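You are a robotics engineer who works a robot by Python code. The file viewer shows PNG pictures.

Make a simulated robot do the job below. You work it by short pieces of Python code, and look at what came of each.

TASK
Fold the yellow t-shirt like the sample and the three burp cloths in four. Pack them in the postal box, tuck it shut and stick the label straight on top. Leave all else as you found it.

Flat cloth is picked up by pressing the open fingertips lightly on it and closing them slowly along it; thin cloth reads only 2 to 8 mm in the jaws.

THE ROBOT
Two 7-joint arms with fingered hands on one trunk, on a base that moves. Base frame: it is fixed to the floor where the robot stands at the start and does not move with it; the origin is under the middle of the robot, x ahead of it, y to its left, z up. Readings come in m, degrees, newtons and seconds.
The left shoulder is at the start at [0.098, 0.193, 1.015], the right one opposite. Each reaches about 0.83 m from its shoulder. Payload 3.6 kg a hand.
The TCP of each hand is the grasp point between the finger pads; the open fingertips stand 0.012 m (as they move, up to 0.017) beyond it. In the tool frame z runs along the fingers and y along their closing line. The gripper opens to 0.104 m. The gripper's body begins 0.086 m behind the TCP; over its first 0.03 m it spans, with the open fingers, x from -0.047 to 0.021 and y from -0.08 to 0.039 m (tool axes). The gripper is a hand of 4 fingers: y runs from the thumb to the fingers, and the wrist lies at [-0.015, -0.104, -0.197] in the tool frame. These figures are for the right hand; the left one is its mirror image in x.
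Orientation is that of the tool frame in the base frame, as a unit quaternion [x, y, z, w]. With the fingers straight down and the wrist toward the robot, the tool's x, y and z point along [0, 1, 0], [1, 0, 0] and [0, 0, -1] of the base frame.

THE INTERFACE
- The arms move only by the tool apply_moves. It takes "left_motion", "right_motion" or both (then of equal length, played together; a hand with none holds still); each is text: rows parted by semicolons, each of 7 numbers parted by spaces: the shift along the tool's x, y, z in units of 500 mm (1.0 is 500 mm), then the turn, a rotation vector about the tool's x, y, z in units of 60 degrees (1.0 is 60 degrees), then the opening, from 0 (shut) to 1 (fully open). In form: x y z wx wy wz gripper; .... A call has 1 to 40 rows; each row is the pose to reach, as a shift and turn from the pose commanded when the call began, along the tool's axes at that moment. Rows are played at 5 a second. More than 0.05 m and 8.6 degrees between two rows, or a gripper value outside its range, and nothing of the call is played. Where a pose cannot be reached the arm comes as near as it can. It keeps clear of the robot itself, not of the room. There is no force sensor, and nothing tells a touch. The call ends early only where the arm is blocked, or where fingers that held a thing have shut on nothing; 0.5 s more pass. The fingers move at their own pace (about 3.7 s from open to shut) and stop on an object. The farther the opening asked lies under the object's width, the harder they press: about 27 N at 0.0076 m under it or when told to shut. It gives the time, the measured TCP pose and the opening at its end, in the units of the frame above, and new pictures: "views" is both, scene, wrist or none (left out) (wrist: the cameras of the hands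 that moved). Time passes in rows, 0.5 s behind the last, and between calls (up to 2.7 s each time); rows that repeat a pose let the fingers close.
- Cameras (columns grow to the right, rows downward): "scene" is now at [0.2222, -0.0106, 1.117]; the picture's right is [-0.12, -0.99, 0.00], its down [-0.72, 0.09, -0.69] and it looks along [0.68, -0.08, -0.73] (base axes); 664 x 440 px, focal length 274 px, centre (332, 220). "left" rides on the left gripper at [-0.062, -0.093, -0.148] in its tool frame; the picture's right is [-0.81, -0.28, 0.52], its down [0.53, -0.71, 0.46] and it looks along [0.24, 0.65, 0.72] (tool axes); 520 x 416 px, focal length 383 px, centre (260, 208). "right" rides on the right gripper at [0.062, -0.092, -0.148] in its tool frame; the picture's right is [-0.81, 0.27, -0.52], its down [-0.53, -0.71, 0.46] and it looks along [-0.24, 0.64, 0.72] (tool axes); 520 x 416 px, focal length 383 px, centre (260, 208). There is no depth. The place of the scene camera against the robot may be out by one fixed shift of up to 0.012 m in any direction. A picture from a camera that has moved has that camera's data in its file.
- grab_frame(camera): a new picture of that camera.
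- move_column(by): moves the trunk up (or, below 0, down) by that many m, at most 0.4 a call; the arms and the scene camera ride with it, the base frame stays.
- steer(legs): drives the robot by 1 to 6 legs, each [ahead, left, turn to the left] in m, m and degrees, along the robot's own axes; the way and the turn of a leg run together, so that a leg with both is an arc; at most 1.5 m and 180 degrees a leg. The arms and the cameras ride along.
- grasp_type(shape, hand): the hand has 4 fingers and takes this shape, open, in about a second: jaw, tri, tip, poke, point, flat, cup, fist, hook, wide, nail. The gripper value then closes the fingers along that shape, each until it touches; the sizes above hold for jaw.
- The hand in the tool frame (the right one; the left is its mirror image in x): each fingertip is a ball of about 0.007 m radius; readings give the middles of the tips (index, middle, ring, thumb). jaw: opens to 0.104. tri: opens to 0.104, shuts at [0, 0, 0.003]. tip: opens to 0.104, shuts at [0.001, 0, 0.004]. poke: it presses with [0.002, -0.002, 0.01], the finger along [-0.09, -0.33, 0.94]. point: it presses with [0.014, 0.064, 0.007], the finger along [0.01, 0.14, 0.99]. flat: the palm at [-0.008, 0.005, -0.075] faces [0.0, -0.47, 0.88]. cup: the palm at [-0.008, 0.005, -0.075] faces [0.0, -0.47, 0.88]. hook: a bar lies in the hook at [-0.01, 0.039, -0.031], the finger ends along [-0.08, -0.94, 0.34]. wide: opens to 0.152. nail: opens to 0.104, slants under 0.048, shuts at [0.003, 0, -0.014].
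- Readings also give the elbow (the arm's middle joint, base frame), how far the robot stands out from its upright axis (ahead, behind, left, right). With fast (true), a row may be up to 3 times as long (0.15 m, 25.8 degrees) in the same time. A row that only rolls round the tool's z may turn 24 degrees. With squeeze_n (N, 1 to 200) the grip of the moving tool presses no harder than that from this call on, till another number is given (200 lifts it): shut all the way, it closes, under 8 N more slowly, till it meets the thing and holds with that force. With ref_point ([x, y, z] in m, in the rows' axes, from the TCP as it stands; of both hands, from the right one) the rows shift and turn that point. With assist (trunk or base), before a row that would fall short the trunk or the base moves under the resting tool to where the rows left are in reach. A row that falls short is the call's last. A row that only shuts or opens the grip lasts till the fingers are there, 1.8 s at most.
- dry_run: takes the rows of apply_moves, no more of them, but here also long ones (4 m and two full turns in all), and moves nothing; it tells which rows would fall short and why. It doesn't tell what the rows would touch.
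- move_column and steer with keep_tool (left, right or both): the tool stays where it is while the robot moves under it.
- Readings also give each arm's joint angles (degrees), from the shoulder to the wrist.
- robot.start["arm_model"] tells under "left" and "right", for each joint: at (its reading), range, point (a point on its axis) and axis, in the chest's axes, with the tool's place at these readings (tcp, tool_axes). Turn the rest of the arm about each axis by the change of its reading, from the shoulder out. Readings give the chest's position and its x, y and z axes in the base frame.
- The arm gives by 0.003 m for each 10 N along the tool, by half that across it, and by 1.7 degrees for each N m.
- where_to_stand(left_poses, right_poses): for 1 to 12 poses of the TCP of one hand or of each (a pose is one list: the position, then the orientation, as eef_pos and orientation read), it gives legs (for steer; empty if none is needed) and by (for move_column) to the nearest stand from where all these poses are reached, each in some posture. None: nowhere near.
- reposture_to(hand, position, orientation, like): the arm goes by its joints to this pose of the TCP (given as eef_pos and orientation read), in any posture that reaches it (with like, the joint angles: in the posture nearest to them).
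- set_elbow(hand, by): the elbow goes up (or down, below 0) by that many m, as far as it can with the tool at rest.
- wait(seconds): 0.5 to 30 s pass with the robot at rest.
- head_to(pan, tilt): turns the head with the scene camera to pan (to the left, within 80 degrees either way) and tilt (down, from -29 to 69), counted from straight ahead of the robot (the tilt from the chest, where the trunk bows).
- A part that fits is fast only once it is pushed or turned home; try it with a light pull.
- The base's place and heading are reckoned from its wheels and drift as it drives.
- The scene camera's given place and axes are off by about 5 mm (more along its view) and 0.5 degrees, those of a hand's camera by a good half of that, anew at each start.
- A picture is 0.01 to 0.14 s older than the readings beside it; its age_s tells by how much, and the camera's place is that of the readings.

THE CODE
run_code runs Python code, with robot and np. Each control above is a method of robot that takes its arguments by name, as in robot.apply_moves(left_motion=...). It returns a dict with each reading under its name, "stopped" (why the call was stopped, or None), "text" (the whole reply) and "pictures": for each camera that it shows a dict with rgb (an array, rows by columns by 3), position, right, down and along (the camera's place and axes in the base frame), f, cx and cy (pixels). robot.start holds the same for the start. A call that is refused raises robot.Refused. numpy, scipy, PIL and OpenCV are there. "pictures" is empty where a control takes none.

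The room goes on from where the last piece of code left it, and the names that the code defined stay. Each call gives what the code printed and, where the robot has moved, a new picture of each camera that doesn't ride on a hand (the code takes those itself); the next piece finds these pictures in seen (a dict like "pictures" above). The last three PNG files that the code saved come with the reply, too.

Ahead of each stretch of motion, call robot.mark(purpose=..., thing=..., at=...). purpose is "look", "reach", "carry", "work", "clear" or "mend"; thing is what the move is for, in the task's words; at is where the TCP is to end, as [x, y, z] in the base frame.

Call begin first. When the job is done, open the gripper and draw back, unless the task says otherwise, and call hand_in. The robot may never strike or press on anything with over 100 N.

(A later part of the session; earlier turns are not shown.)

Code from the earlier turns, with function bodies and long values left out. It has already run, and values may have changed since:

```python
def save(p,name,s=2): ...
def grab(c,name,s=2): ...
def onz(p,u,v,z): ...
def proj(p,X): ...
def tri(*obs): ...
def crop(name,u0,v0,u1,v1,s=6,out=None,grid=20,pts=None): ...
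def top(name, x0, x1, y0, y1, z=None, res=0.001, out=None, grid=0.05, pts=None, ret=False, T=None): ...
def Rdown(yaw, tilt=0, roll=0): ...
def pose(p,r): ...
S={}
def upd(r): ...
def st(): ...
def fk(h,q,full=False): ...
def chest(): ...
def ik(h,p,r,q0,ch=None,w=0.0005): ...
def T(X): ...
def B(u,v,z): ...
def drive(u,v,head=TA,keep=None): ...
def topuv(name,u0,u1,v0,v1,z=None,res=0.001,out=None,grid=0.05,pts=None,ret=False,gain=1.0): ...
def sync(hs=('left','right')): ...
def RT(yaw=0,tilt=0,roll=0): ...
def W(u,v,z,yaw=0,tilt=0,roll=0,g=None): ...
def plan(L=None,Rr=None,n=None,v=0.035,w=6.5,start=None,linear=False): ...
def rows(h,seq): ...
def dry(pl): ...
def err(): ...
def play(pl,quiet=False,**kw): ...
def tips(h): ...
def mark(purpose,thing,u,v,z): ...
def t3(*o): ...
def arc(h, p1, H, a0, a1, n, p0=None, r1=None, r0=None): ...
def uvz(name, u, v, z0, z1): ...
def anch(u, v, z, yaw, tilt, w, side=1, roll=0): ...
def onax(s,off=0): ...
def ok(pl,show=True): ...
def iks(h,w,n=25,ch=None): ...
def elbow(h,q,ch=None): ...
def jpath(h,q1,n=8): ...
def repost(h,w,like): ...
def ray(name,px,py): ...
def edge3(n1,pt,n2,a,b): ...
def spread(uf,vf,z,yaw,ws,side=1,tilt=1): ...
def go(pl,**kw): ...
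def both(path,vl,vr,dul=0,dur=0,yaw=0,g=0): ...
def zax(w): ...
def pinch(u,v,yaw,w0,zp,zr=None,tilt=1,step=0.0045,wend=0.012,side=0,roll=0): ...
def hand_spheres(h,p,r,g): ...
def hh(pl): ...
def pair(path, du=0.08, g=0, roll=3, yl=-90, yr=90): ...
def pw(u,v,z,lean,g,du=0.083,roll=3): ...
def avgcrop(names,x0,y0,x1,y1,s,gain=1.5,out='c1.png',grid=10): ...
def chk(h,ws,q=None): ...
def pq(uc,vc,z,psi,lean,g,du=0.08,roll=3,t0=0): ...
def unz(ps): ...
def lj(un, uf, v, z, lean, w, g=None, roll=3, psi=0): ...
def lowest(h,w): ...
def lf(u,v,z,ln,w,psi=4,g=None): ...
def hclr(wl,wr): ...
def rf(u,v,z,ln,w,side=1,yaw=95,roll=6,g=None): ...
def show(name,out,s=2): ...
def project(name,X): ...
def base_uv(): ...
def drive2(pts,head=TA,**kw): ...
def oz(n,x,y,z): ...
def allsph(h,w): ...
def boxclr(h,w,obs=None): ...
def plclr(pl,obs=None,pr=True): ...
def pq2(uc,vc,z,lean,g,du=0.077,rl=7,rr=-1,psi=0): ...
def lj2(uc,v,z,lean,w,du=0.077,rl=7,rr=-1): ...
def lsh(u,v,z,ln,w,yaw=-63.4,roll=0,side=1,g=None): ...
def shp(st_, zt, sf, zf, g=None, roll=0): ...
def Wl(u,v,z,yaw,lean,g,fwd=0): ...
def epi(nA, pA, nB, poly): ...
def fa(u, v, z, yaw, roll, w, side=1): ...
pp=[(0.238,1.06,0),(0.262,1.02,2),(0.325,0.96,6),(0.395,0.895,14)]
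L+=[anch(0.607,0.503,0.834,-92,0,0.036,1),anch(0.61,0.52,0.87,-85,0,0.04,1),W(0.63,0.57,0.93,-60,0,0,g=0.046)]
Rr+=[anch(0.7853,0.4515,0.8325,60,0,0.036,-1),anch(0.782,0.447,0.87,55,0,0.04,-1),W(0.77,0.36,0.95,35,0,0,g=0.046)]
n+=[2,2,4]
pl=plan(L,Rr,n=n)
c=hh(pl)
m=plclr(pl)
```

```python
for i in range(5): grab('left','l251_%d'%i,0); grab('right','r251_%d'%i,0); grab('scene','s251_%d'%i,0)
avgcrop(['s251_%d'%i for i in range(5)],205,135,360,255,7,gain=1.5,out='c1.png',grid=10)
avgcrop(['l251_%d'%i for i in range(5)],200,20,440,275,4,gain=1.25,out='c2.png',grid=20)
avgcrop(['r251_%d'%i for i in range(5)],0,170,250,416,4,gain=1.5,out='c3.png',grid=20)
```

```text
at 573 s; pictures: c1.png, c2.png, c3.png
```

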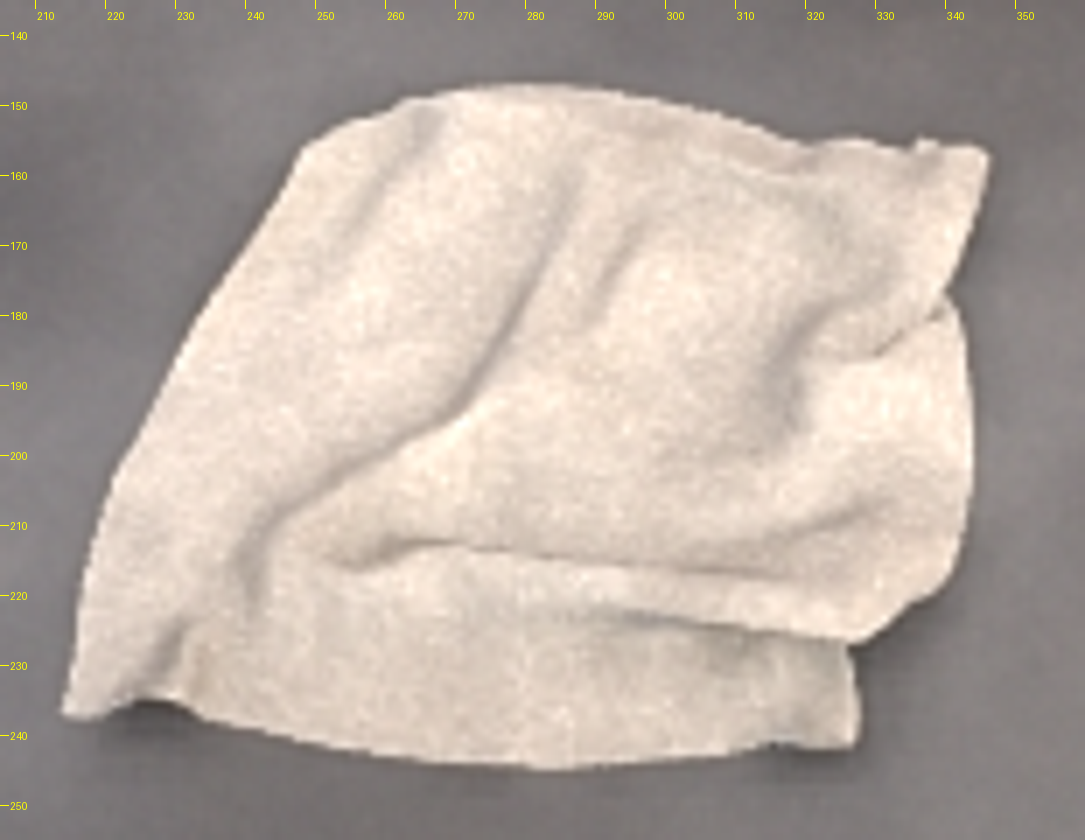

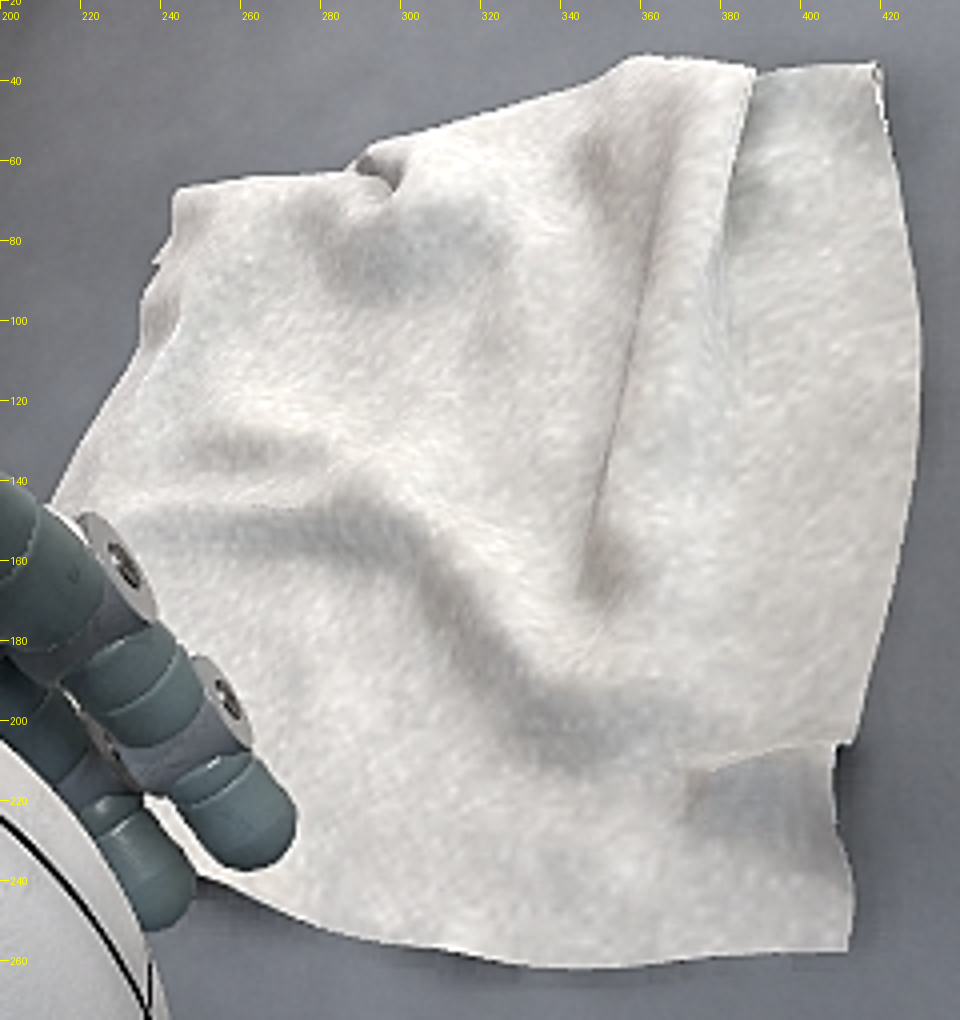

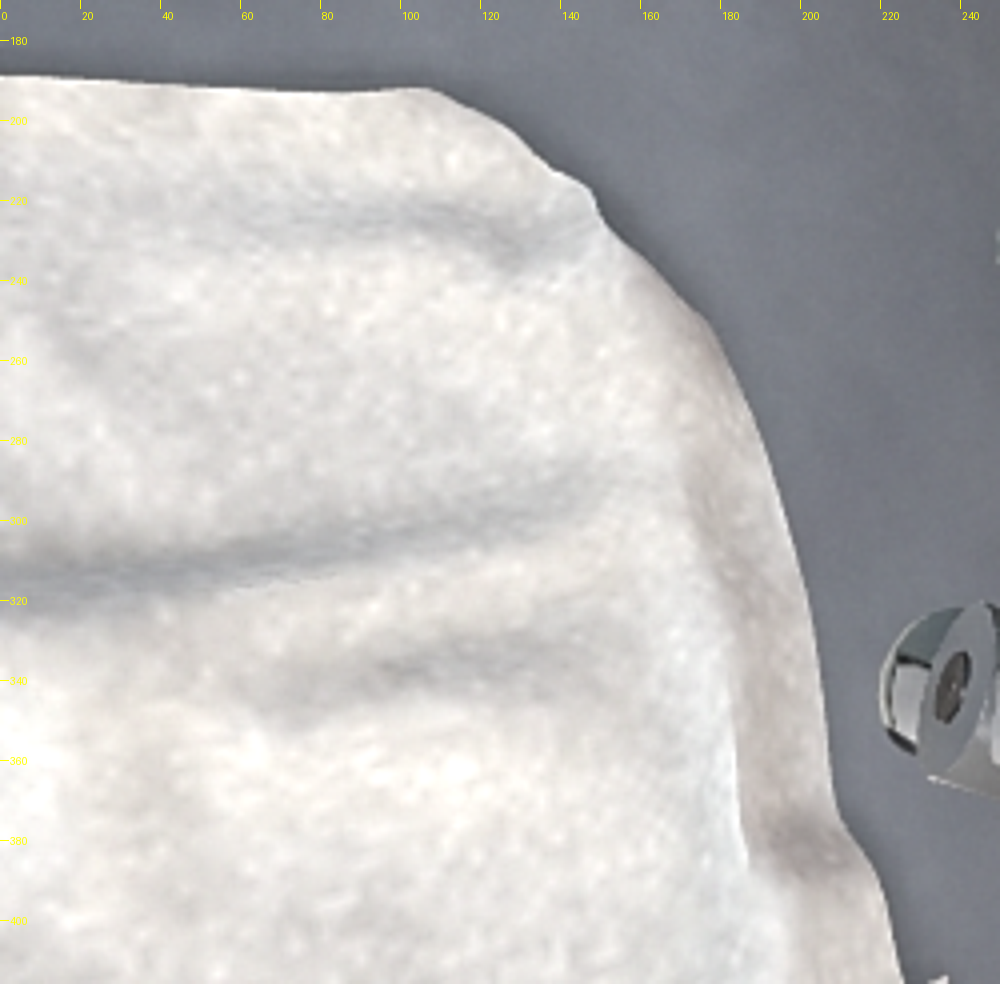

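```python
print('c3',t3(('s251_0',327.5,241.5),('l251_0',419,36)),'c2',t3(('s251_0',214,237),('l251_0',411,257)))
print('pleat',t3(('s251_0',326,227),('l251_0',388,38)),'c4',t3(('s251_0',346.5,157),('l251_0',244,67)))
print('arch',t3(('s251_0',229,235),('l251_0',409,206)))
chk('right',[W(0.60,0.32,0.83,0,1,0),W(0.585,0.32,0.83,10,1,0),W(0.64,0.32,1.07,10,10,0),W(0.80,0.32,0.90,10,0,0)])
chk('left',[W(0.61,0.497,0.83,0,1,0),W(0.61,0.497,0.83,-10,1,0),W(0.64,0.497,1.07,-10,10,0),W(0.80,0.497,0.90,-10,0,0)])
print(base_uv())
```

```text
c3 (array([0.5771, 0.3035, 0.8246]), [0.001, 0.001]) c2 (array([0.5854, 0.5185, 0.8255]), [0.0015, 0.0015])
pleat (array([0.602 , 0.3064, 0.8356]), [0.001, 0.001]) c4 (array([0.7787, 0.2628, 0.8287]), [0.0006, 0.0006])
arch (array([0.584 , 0.4859, 0.8374]), [0.0015, 0.0015])
right [0.6  0.32 0.83] [ 75.  21. -93. 121.  12. -99.  94.] 0.0
right [0.585 0.32  0.83 ] [ 77.  25. -95. 125.  12. -93.  89.] 0.0
right [0.64 0.32 1.07] [ 100.   21.  -70.  134.   40. -111.   82.] 0.0
right [0.8  0.32 0.9 ] [ 87.  18. -74.  88.  33. -75.  59.] 0.0
left [0.61  0.497 0.83 ] [ 25.  52. -31. 134.  13. -74.  54.] 0.0
left [0.61  0.497 0.83 ] [ 25.  57. -32. 132.  20. -65.  47.] 0.0
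left [0.64  0.497 1.07 ] [  54.   34.   -2.  142.   45. -113.   27.] 0.0141
left [0.8   0.497 0.9  ] [ 62.  38. -35.  98.  37. -74.  24.] 0.0
(np.float64(0.22089528169890676), np.float64(0.2967372482907406), 7.4)
at 573 s; pictures: none, as the robot has not moved
```

```python
mark('reach','white burp cloth',0.70,0.47,0.95)
r=drive2([(0.15,0.405)])
for i in range(3): grab('scene','s252_%d'%i,0); grab('right','r252_%d'%i,0)
topuv('s252_2',0.53,0.86,0.20,0.56,z=0.826,res=0.0004,out='c2.png',grid=0.02,gain=1.4)
show('r252_2','c1.png')
print(T(np.array(S['left_eef_pos'])),T(np.array(S['right_eef_pos'])))
```

```text
[[-0.07070621966771687, 0.1083863223618583, -0.10000000000000053]] None [0.1504 0.4007 7.2   ]
[0.5586 0.6777 0.9299] [0.6986 0.468  0.9504]
at 575 s; pictures: scene, c2.png, c1.png
```

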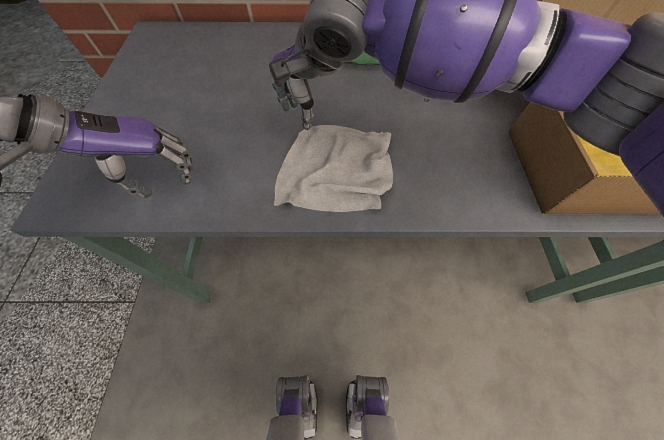

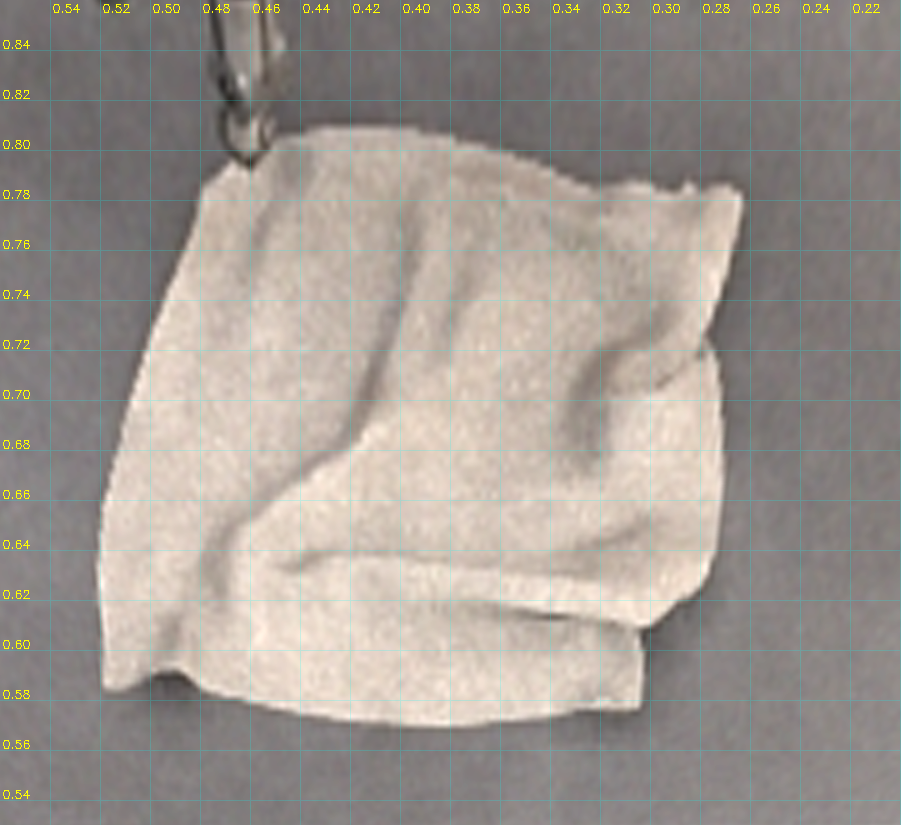

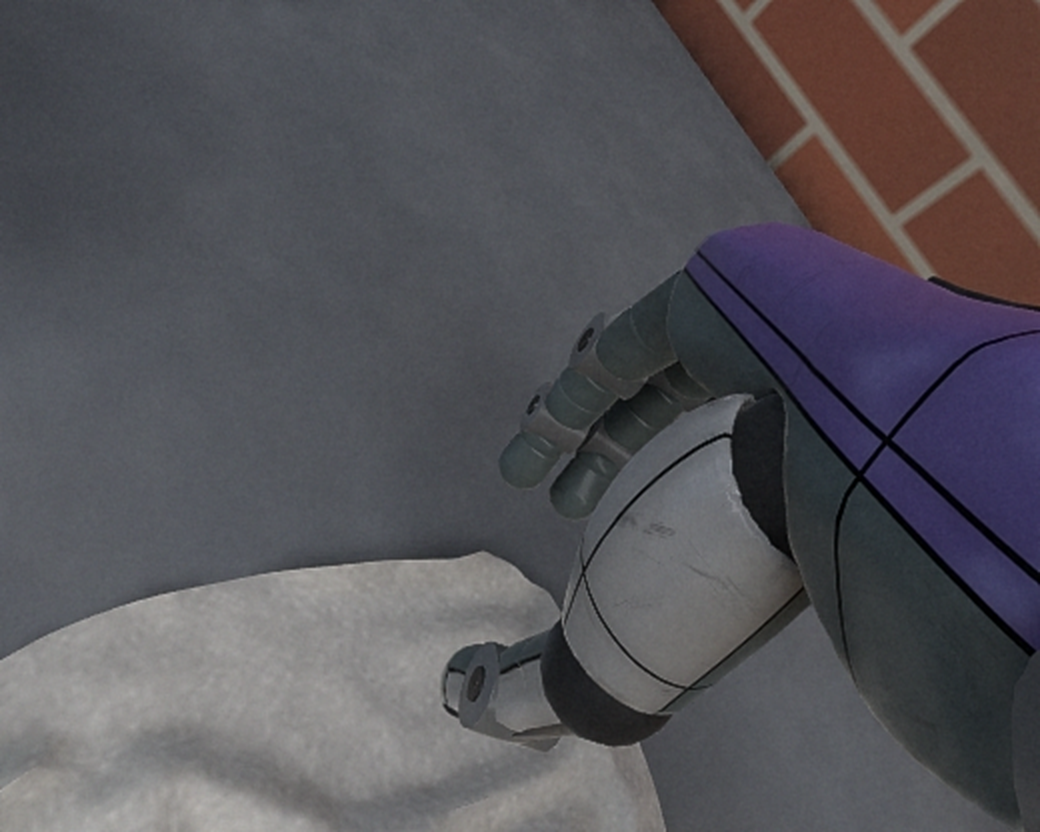

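```python
fr=(0.664,0.322)
Rr=[W(0.655,0.38,0.91,15,1,0,g=0.054),anch(*fr,0.86,3,1,0.059,1),anch(*fr,0.8312,3,1,0.059,1)]; n=[4,4,3]
for w in (0.0645,0.070,0.0755,0.081,0.0865,0.091,0.091): Rr.append(anch(*fr,0.8312,3,1,w,1)); n.append(1)
Rr+=[anch(*fr,0.848,3,1,0.091,1),W(0.595,0.322,0.868,3,1,0,g=0.07)]; n+=[1,3]
L=[W(0.585,0.61,0.91,-35,1,0,g=0.045),W(0.61,0.54,0.885,-12,1,0,g=0.045),W(0.622,0.505,0.868,-3,1,0,g=0.045)]
L+=[L[-1]]*(len(Rr)-3)
chk('right',Rr[:3]+Rr[-1:]); chk('left',L[:3])
pl=plan(L,Rr,n=n); c=hh(pl); print(min(c))
if min(c)>0.008:
    mark('work','white burp cloth',0.611,0.32,0.831)
    go(pl)
    grab('left','l253',2); grab('scene','s253',0); grab('right','r253',2)
    crop('s253',255,115,415,235,7,out='c1.png',grid=10)
```

```text
right [0.655 0.38  0.91 ] [ 92.  34. -84. 112.  36. -74.  67.] 0.0
right [0.627 0.32  0.859] [ 84.  41. -86. 118.  25. -77.  79.] 0.0
right [0.627 0.32  0.831] [ 81.  40. -88. 115.  22. -74.  80.] 0.0
right [0.595 0.322 0.868] [ 83.  43. -87. 125.  23. -82.  82.] 0.0
left [0.585 0.61  0.91 ] [ 47.  66. -34. 125.  58. -58.  13.] 0.0
left [0.61  0.54  0.885] [ 49.  43. -40. 126.  26. -80.  41.] 0.0
left [0.622 0.505 0.868] [ 51.  33. -45. 121.  15. -87.  49.] 0.0
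0.031110086746079835
["left joints allow a turn about the tool's z of: [230.0, -40.0]", "right joints allow a turn about the tool's z of: [90.0, -240.0]"]
rows 22 clock 579.7
left at [0.6223 0.5043 0.8684] off mm [ 0.3 -0.7  0.4] deg 0.13 w 0.0453 jaw q [54.2, 35.5, -49.2, 120.9, 16.9, -86.3, 53.5]
right at [0.5953 0.3217 0.8683] off mm [ 0.3 -0.3  0.3] deg 0.19 w 0.0726 jaw q [84.4, 42.8, -88.2, 125.1, 23.8, -81.5, 83.3]
at 580 s; pictures: scene, l253.png, r253.png, c1.png
```

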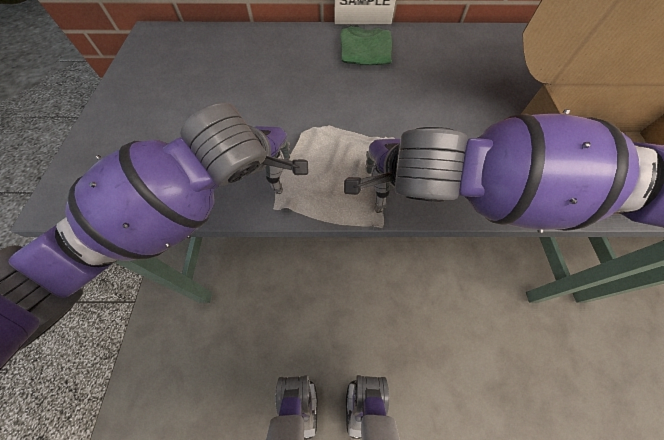

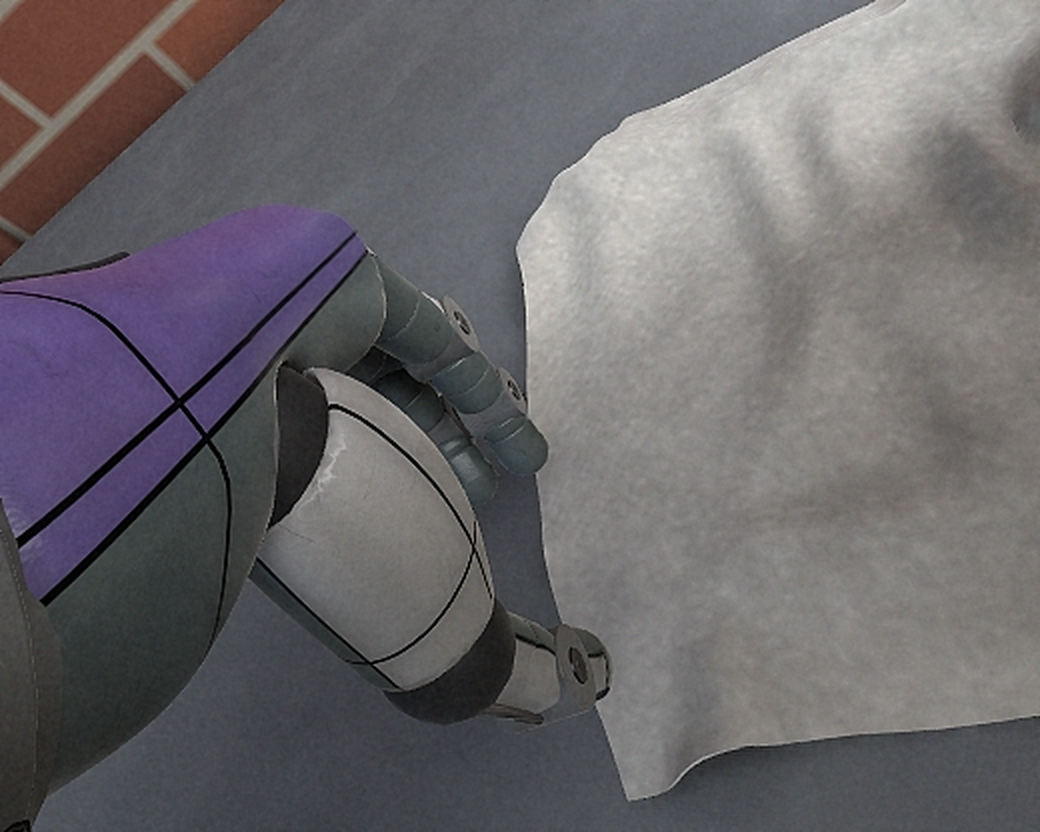

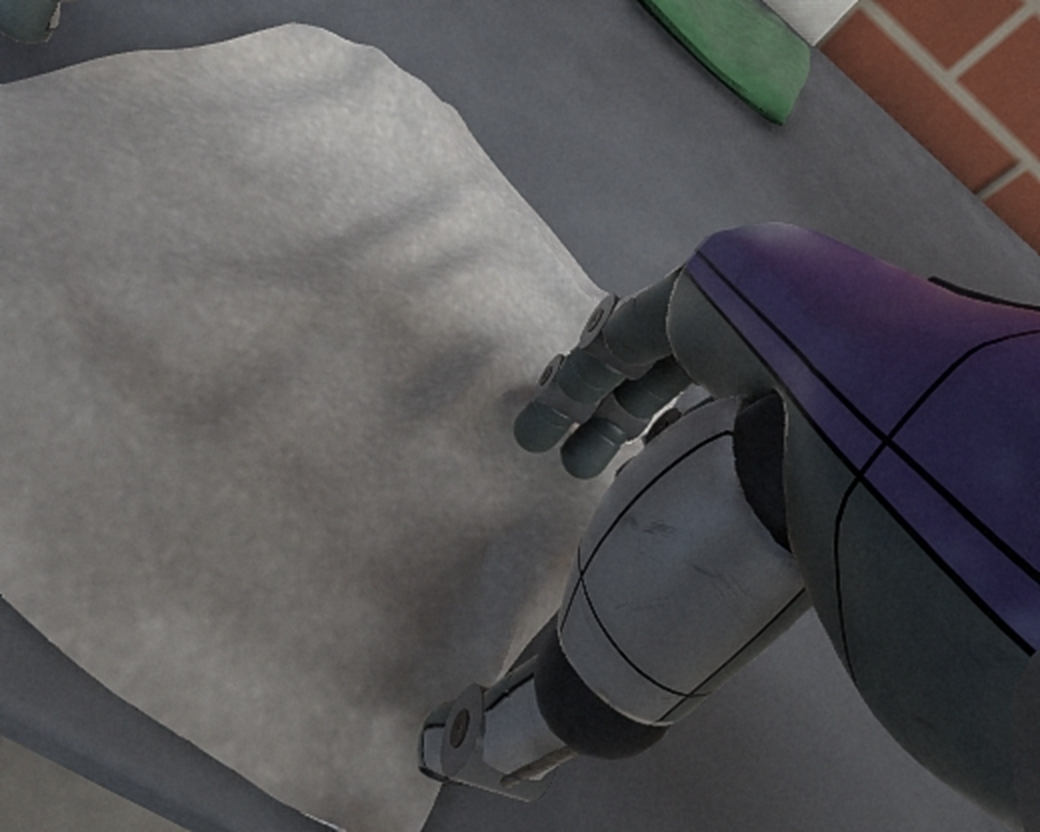

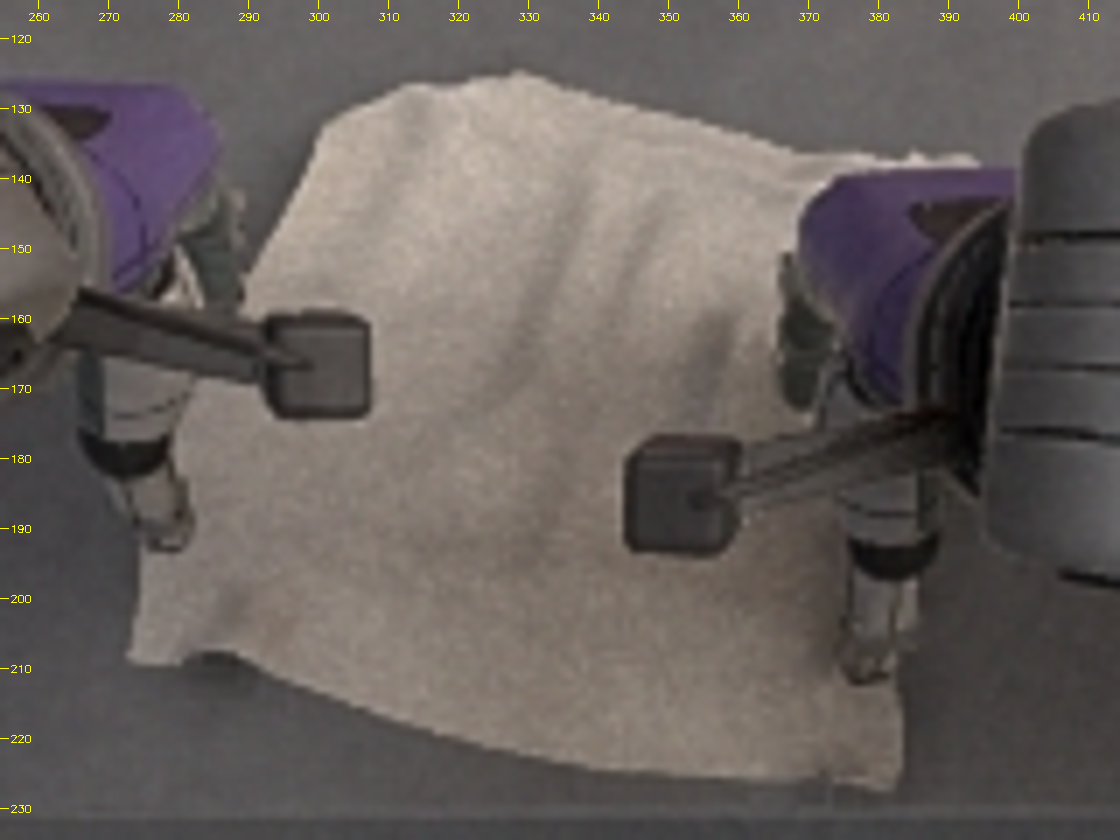

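```python
topuv('s253',0.50,0.84,0.22,0.56,z=0.825,res=0.0004,out='c2.png',grid=0.02,gain=1.4)
print('c2',np.round(oz('l253',314,400,0.825),4),np.round(oz('s253',273,209,0.825),4),'c3',np.round(oz('s253',382.5,227,0.825),4))
for p in [(220,392),(245,340),(265,315),(170,414),(100,378),(0,298)]: print(p,np.round(oz('r253',*p,0.825),4))
for p in [(300,355),(272,280),(263,200),(258,123),(350,380),(400,370),(519,358)]: print(p,np.round(oz('l253',*p,0.825),4))
```

```text
c2 [0.5767 0.5186 0.825 ] [0.5771 0.5199 0.825 ] c3 [0.5367 0.3046 0.825 ]
(220, 392) [0.5566 0.3018 0.825 ]
(245, 340) [0.587  0.2989 0.825 ]
(265, 315) [0.607  0.2924 0.825 ]
(170, 414) [0.5374 0.321  0.825 ]
(100, 378) [0.5368 0.3569 0.825 ]
(0, 298) [0.5453 0.4106 0.825 ]
(300, 355) [0.5992 0.5166 0.825 ]
(272, 280) [0.6474 0.5151 0.825 ]
(263, 200) [0.7068 0.4986 0.825 ]
(258, 123) [0.7814 0.4744 0.825 ]
(350, 380) [0.5766 0.4979 0.825 ]
(400, 370) [0.57   0.4748 0.825 ]
(519, 358) [0.553 0.431 0.825]
at 580 s; pictures: c2.png
```

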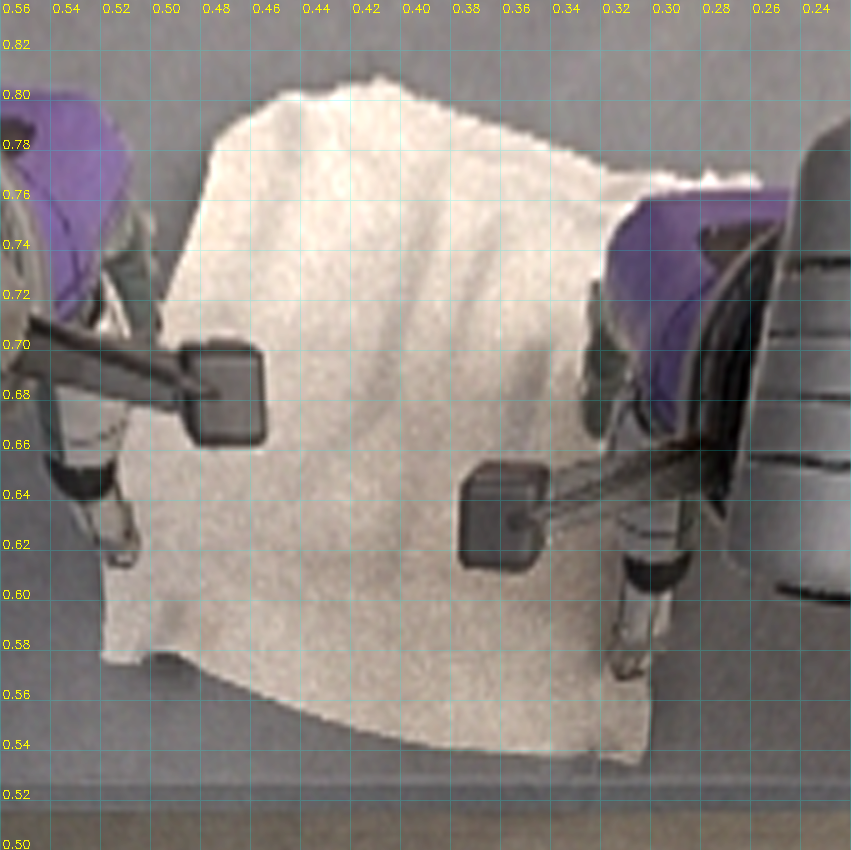

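```python
w0=0.044; yl,yr=-8,-4
def ctr(tu,tv,yaw,w): return (tu+(w/2+0.0075)*np.cos(np.radians(yaw)),tv+(w/2+0.0075)*np.sin(np.radians(yaw)))
PL=ctr(0.584,0.502,yl,w0); PR=ctr(0.5455,0.323,yr,w0)
pcL=pinch(*PL,yl,w0,0.8302,0.8325); pcR=pinch(*PR,yr,w0,0.8302,0.8325)
L=[W(*PL,0.846,yl,1,g=w0),W(*PL,0.8302,yl,1,g=w0)]+pcL+[W(PL[0]+0.005,PL[1],0.86,yl,3,g=0),W(0.628,0.499,0.90,-10,6,g=0)]
Rr=[W(*PR,0.846,yr,1,g=w0),W(*PR,0.8302,yr,1,g=w0)]+pcR+[W(PR[0]+0.01,PR[1],0.86,yr,3,g=0),W(0.607,0.317,0.90,2,6,g=0)]
pl=plan(L,Rr,n=[5,2]+[1]*len(pcL)+[2,2]); c=hh(pl); print(min(c),PL,PR)
if min(c)>0.008:
    mark('reach','white burp cloth',*PL,0.83)
    go(pl,squeeze_n=14)
    grab('left','l254',2); grab('scene','s254',0); grab('right','r254',2)
    crop('s254',255,115,415,235,7,out='c1.png',grid=10)
```

```text
0.022243023984790476 (np.float64(0.6132129080278763), np.float64(0.4978943935216781)) (np.float64(0.5749281394826647), np.float64(0.3209421840245483))
["left joints allow a turn about the tool's z of: [230.0, -70.0]", "right joints allow a turn about the tool's z of: [90.0, -250.0]"]
rows 21 clock 586.5
left at [0.6281 0.4987 0.9002] off mm [ 0.1 -0.3  0.2] deg 0.22 w 0.0043 jaw q [55.8, 38.3, -48.5, 124.7, 19.1, -82.0, 49.0]
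right at [0.6062 0.3162 0.8988] off mm [-0.8 -0.8 -1.2] deg 0.05 w 0.0083 jaw q [86.1, 44.1, -87.2, 128.3, 21.3, -84.0, 84.5]
at 587 s; pictures: scene, l254.png, r254.png, c1.png
```

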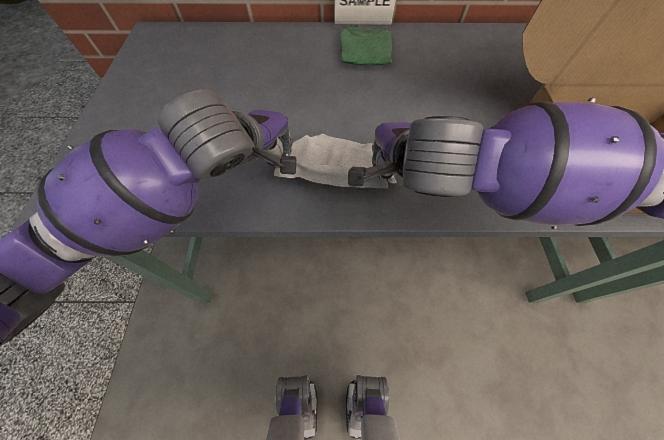

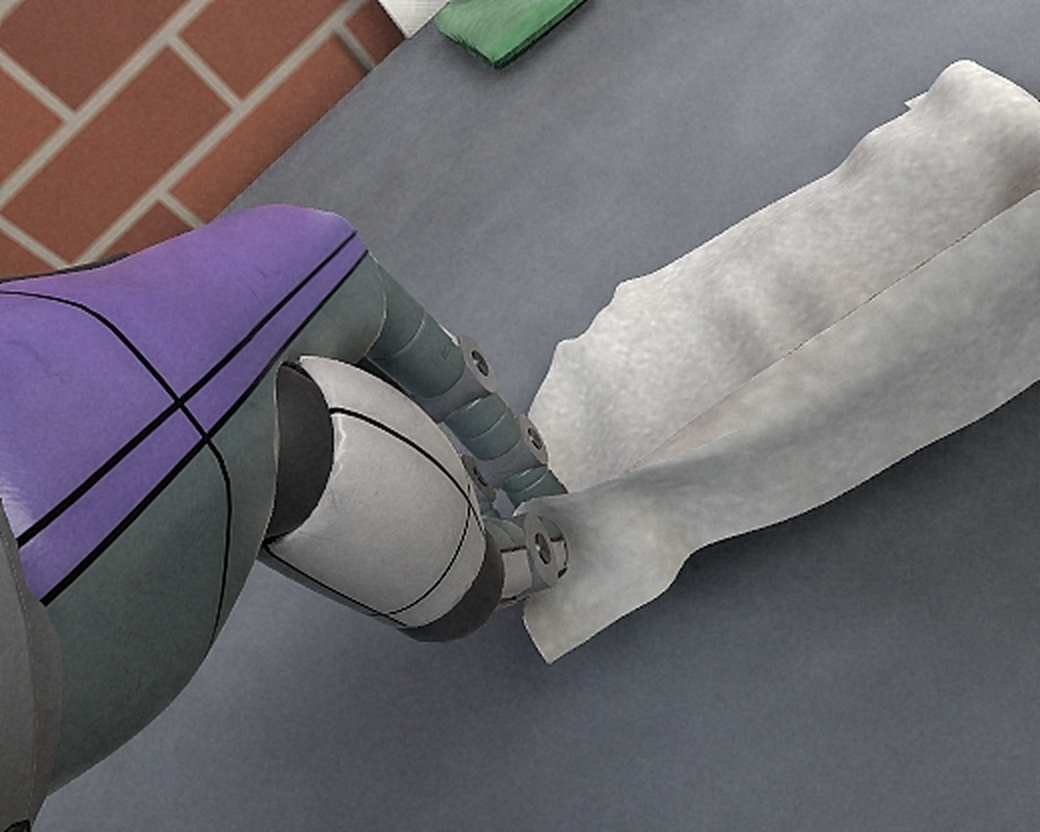

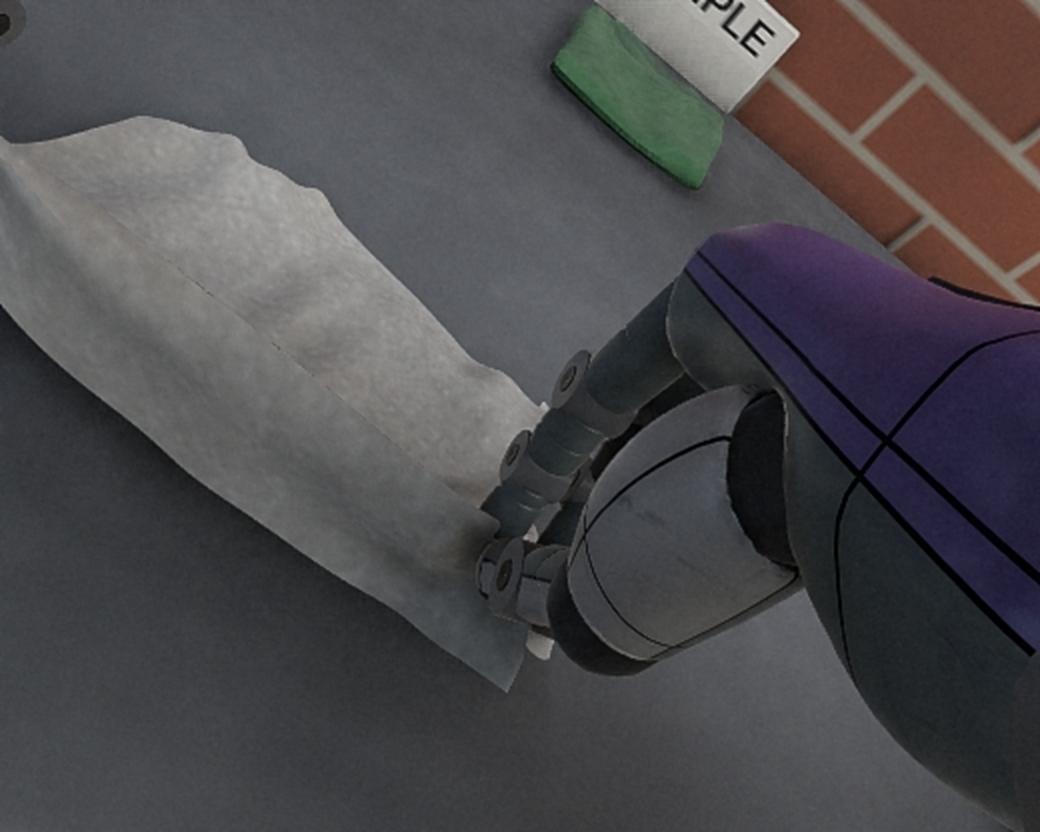

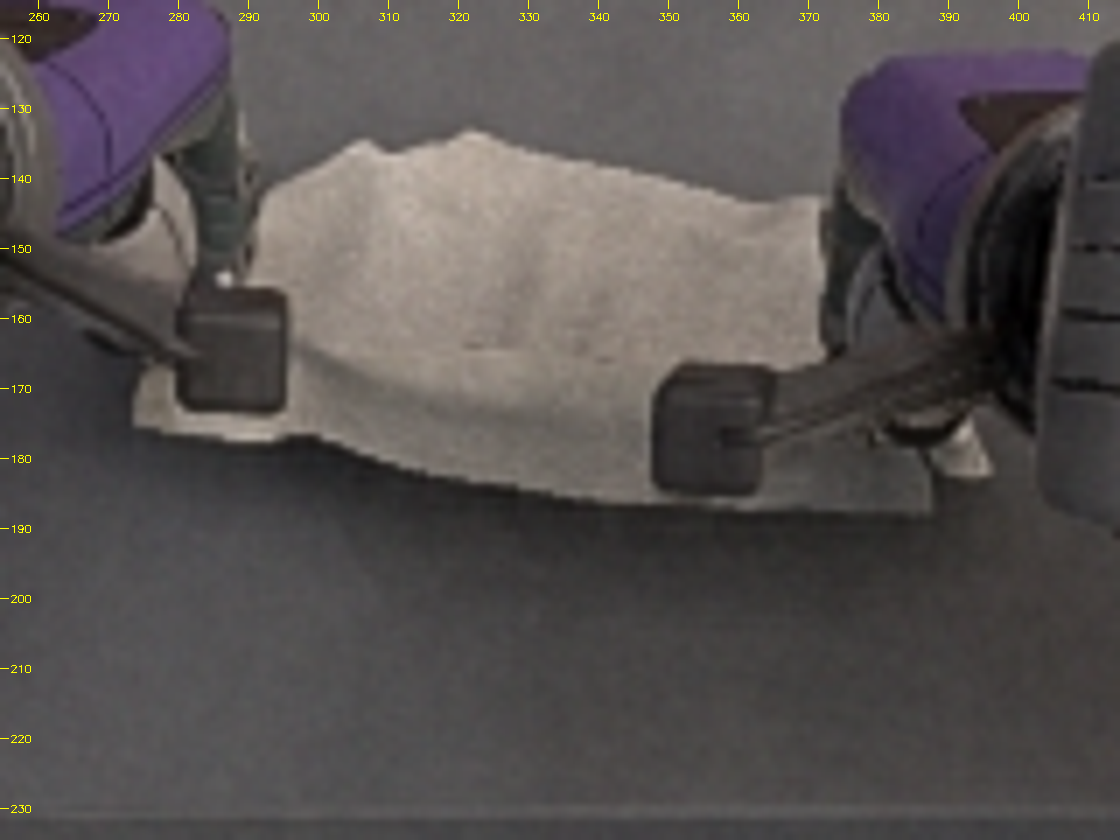

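```python
L=[W(0.665,0.498,0.98,-14,12,g=0),W(0.70,0.498,1.075,-18,20,g=0)]
Rr=[W(0.658,0.314,0.98,10,12,g=0),W(0.70,0.313,1.075,18,20,g=0)]
chk('left',L);chk('right',Rr)
pl=plan(L,Rr,n=[4,5]); c=hh(pl); print(min(c))
if min(c)>0.008:
    mark('work','white burp cloth',0.70,0.498,1.075)
    go(pl)
    grab('left','l255',2); grab('scene','s255',0); grab('right','r255',2)
    crop('s255',240,20,430,200,6,out='c1.png',grid=10)
```

```text
left [0.665 0.498 0.98 ] [ 65.  38. -44. 125.  27. -83.  44.] 0.0
left [0.7   0.498 1.075] [ 74.  38. -39. 123.  35. -81.  38.] 0.0
right [0.658 0.314 0.98 ] [ 95.  48. -82. 126.  31. -75.  73.] 0.0
right [0.7   0.313 1.075] [104.  50. -76. 122.  40. -66.  60.] 0.0
0.04790576168088333
["left joints allow a turn about the tool's z of: [210.0, -50.0]", "right joints allow a turn about the tool's z of: [120.0, -210.0]"]
rows 9 clock 588.9
left at [0.7    0.4975 1.0752] off mm [-0.  -0.5  0.2] deg 0.1 w 0.0042 jaw q [74.4, 37.7, -38.9, 122.6, 34.7, -81.2, 37.8]
right at [0.6999 0.3119 1.0742] off mm [-0.1 -1.1 -0.8] deg 0.36 w 0.0076 jaw q [103.9, 50.4, -76.1, 122.5, 40.1, -65.7, 60.6]
at 590 s; pictures: scene, l255.png, r255.png, c1.png
```

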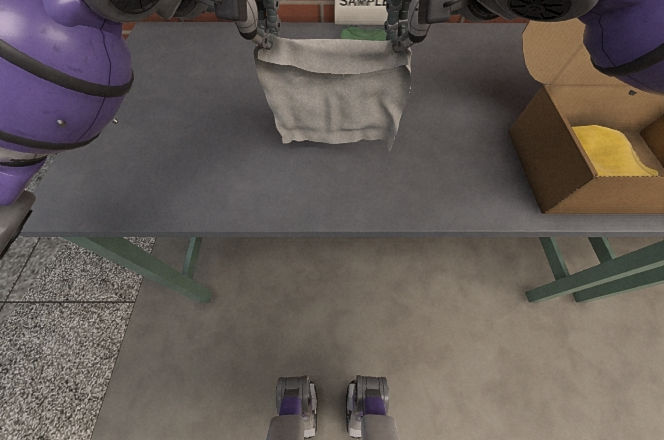

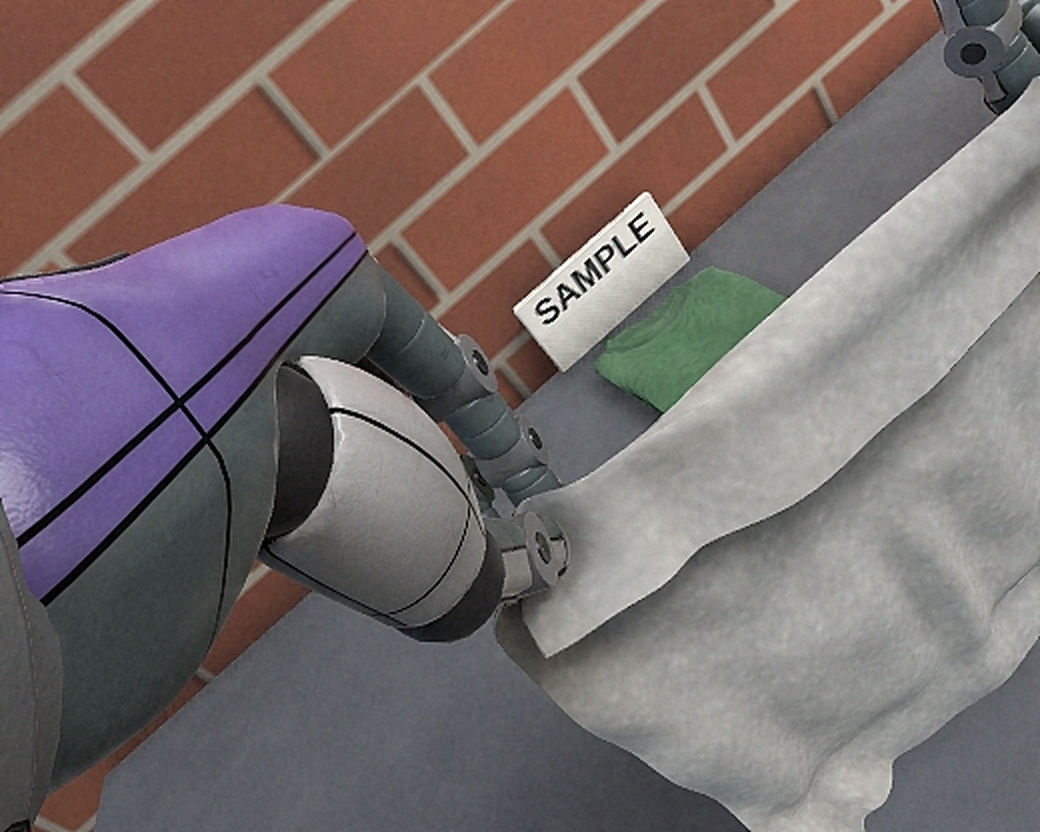

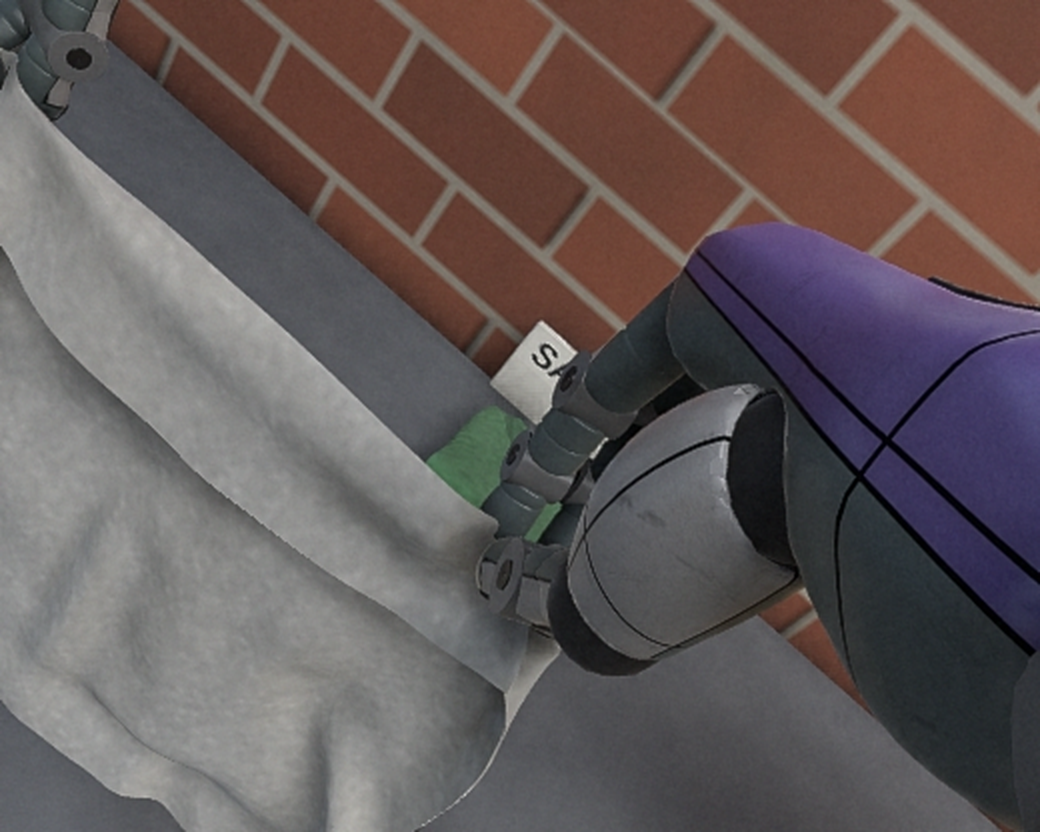

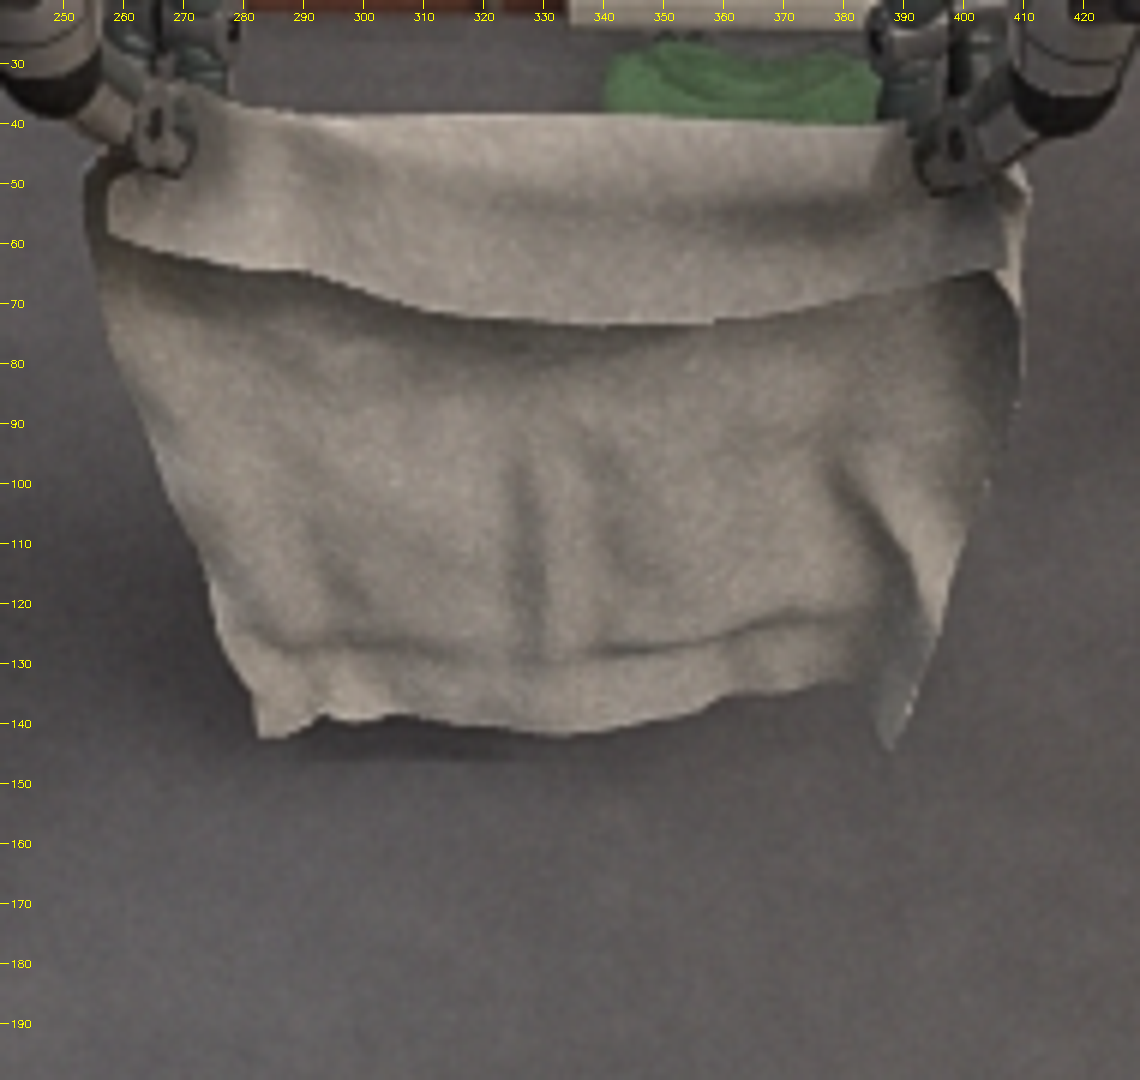

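```python
pp=[(0.668,1.055,16),(0.668,1.03,14),(0.703,0.99,10),(0.755,0.942,4),(0.778,0.918,0)]
L=[W(u_,0.498,z_,-18+2.5*i,t_,g=0) for i,(u_,z_,t_) in enumerate(pp)]
Rr=[W(u_,0.313,z_,18-2.5*i,t_,g=0) for i,(u_,z_,t_) in enumerate(pp)]
chk('left',L);chk('right',Rr)
pl=plan(L,Rr,n=[3,2,3,4,3]); c=hh(pl); print(min(c))
if min(c)>0.008:
    mark('work','white burp cloth',0.778,0.498,0.918)
    go(pl)
    grab('left','l256',2); grab('scene','s256',0); grab('right','r256',2)
    topuv('s256',0.56,0.90,0.24,0.58,z=0.825,res=0.0004,out='c2.png',grid=0.02,gain=1.4)
```

```text
left [0.668 0.498 1.055] [ 72.  39. -40. 127.  36. -85.  40.] 0.0
left [0.668 0.498 1.03 ] [ 70.  38. -41. 126.  32. -86.  42.] 0.0
left [0.703 0.498 0.99 ] [ 70.  35. -44. 115.  30. -83.  40.] 0.0
left [0.755 0.498 0.942] [ 74.  28. -47.  96.  31. -77.  35.] 0.0
left [0.778 0.498 0.918] [ 76.  23. -48.  85.  31. -76.  34.] 0.0
right [0.668 0.313 1.055] [103.  52. -77. 127.  42. -69.  62.] 0.0
right [0.668 0.313 1.03 ] [101.  50. -79. 126.  39. -71.  65.] 0.0
right [0.703 0.313 0.99 ] [ 99.  45. -81. 115.  39. -68.  63.] 0.0
right [0.755 0.313 0.942] [ 98.  37. -82.  96.  44. -63.  56.] 0.0
right [0.778 0.313 0.918] [ 97.  31. -83.  84.  47. -62.  52.] 0.0
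0.04609295625461726
["left joints allow a turn about the tool's z of: [80.0, -100.0]", "right joints allow a turn about the tool's z of: [90.0, -80.0]"]
rows 15 clock 594.1
left at [0.7781 0.4979 0.9182] off mm [ 0.1 -0.1  0.2] deg 0.17 w 0.0042 jaw q [76.4, 23.5, -48.0, 85.0, 31.3, -76.3, 33.8]
right at [0.7773 0.3126 0.9172] off mm [-0.7 -0.4 -0.8] deg 0.24 w 0.0076 jaw q [97.8, 31.5, -83.2, 84.9, 47.5, -62.1, 52.8]
at 594 s; pictures: scene, l256.png, r256.png, c2.png
```

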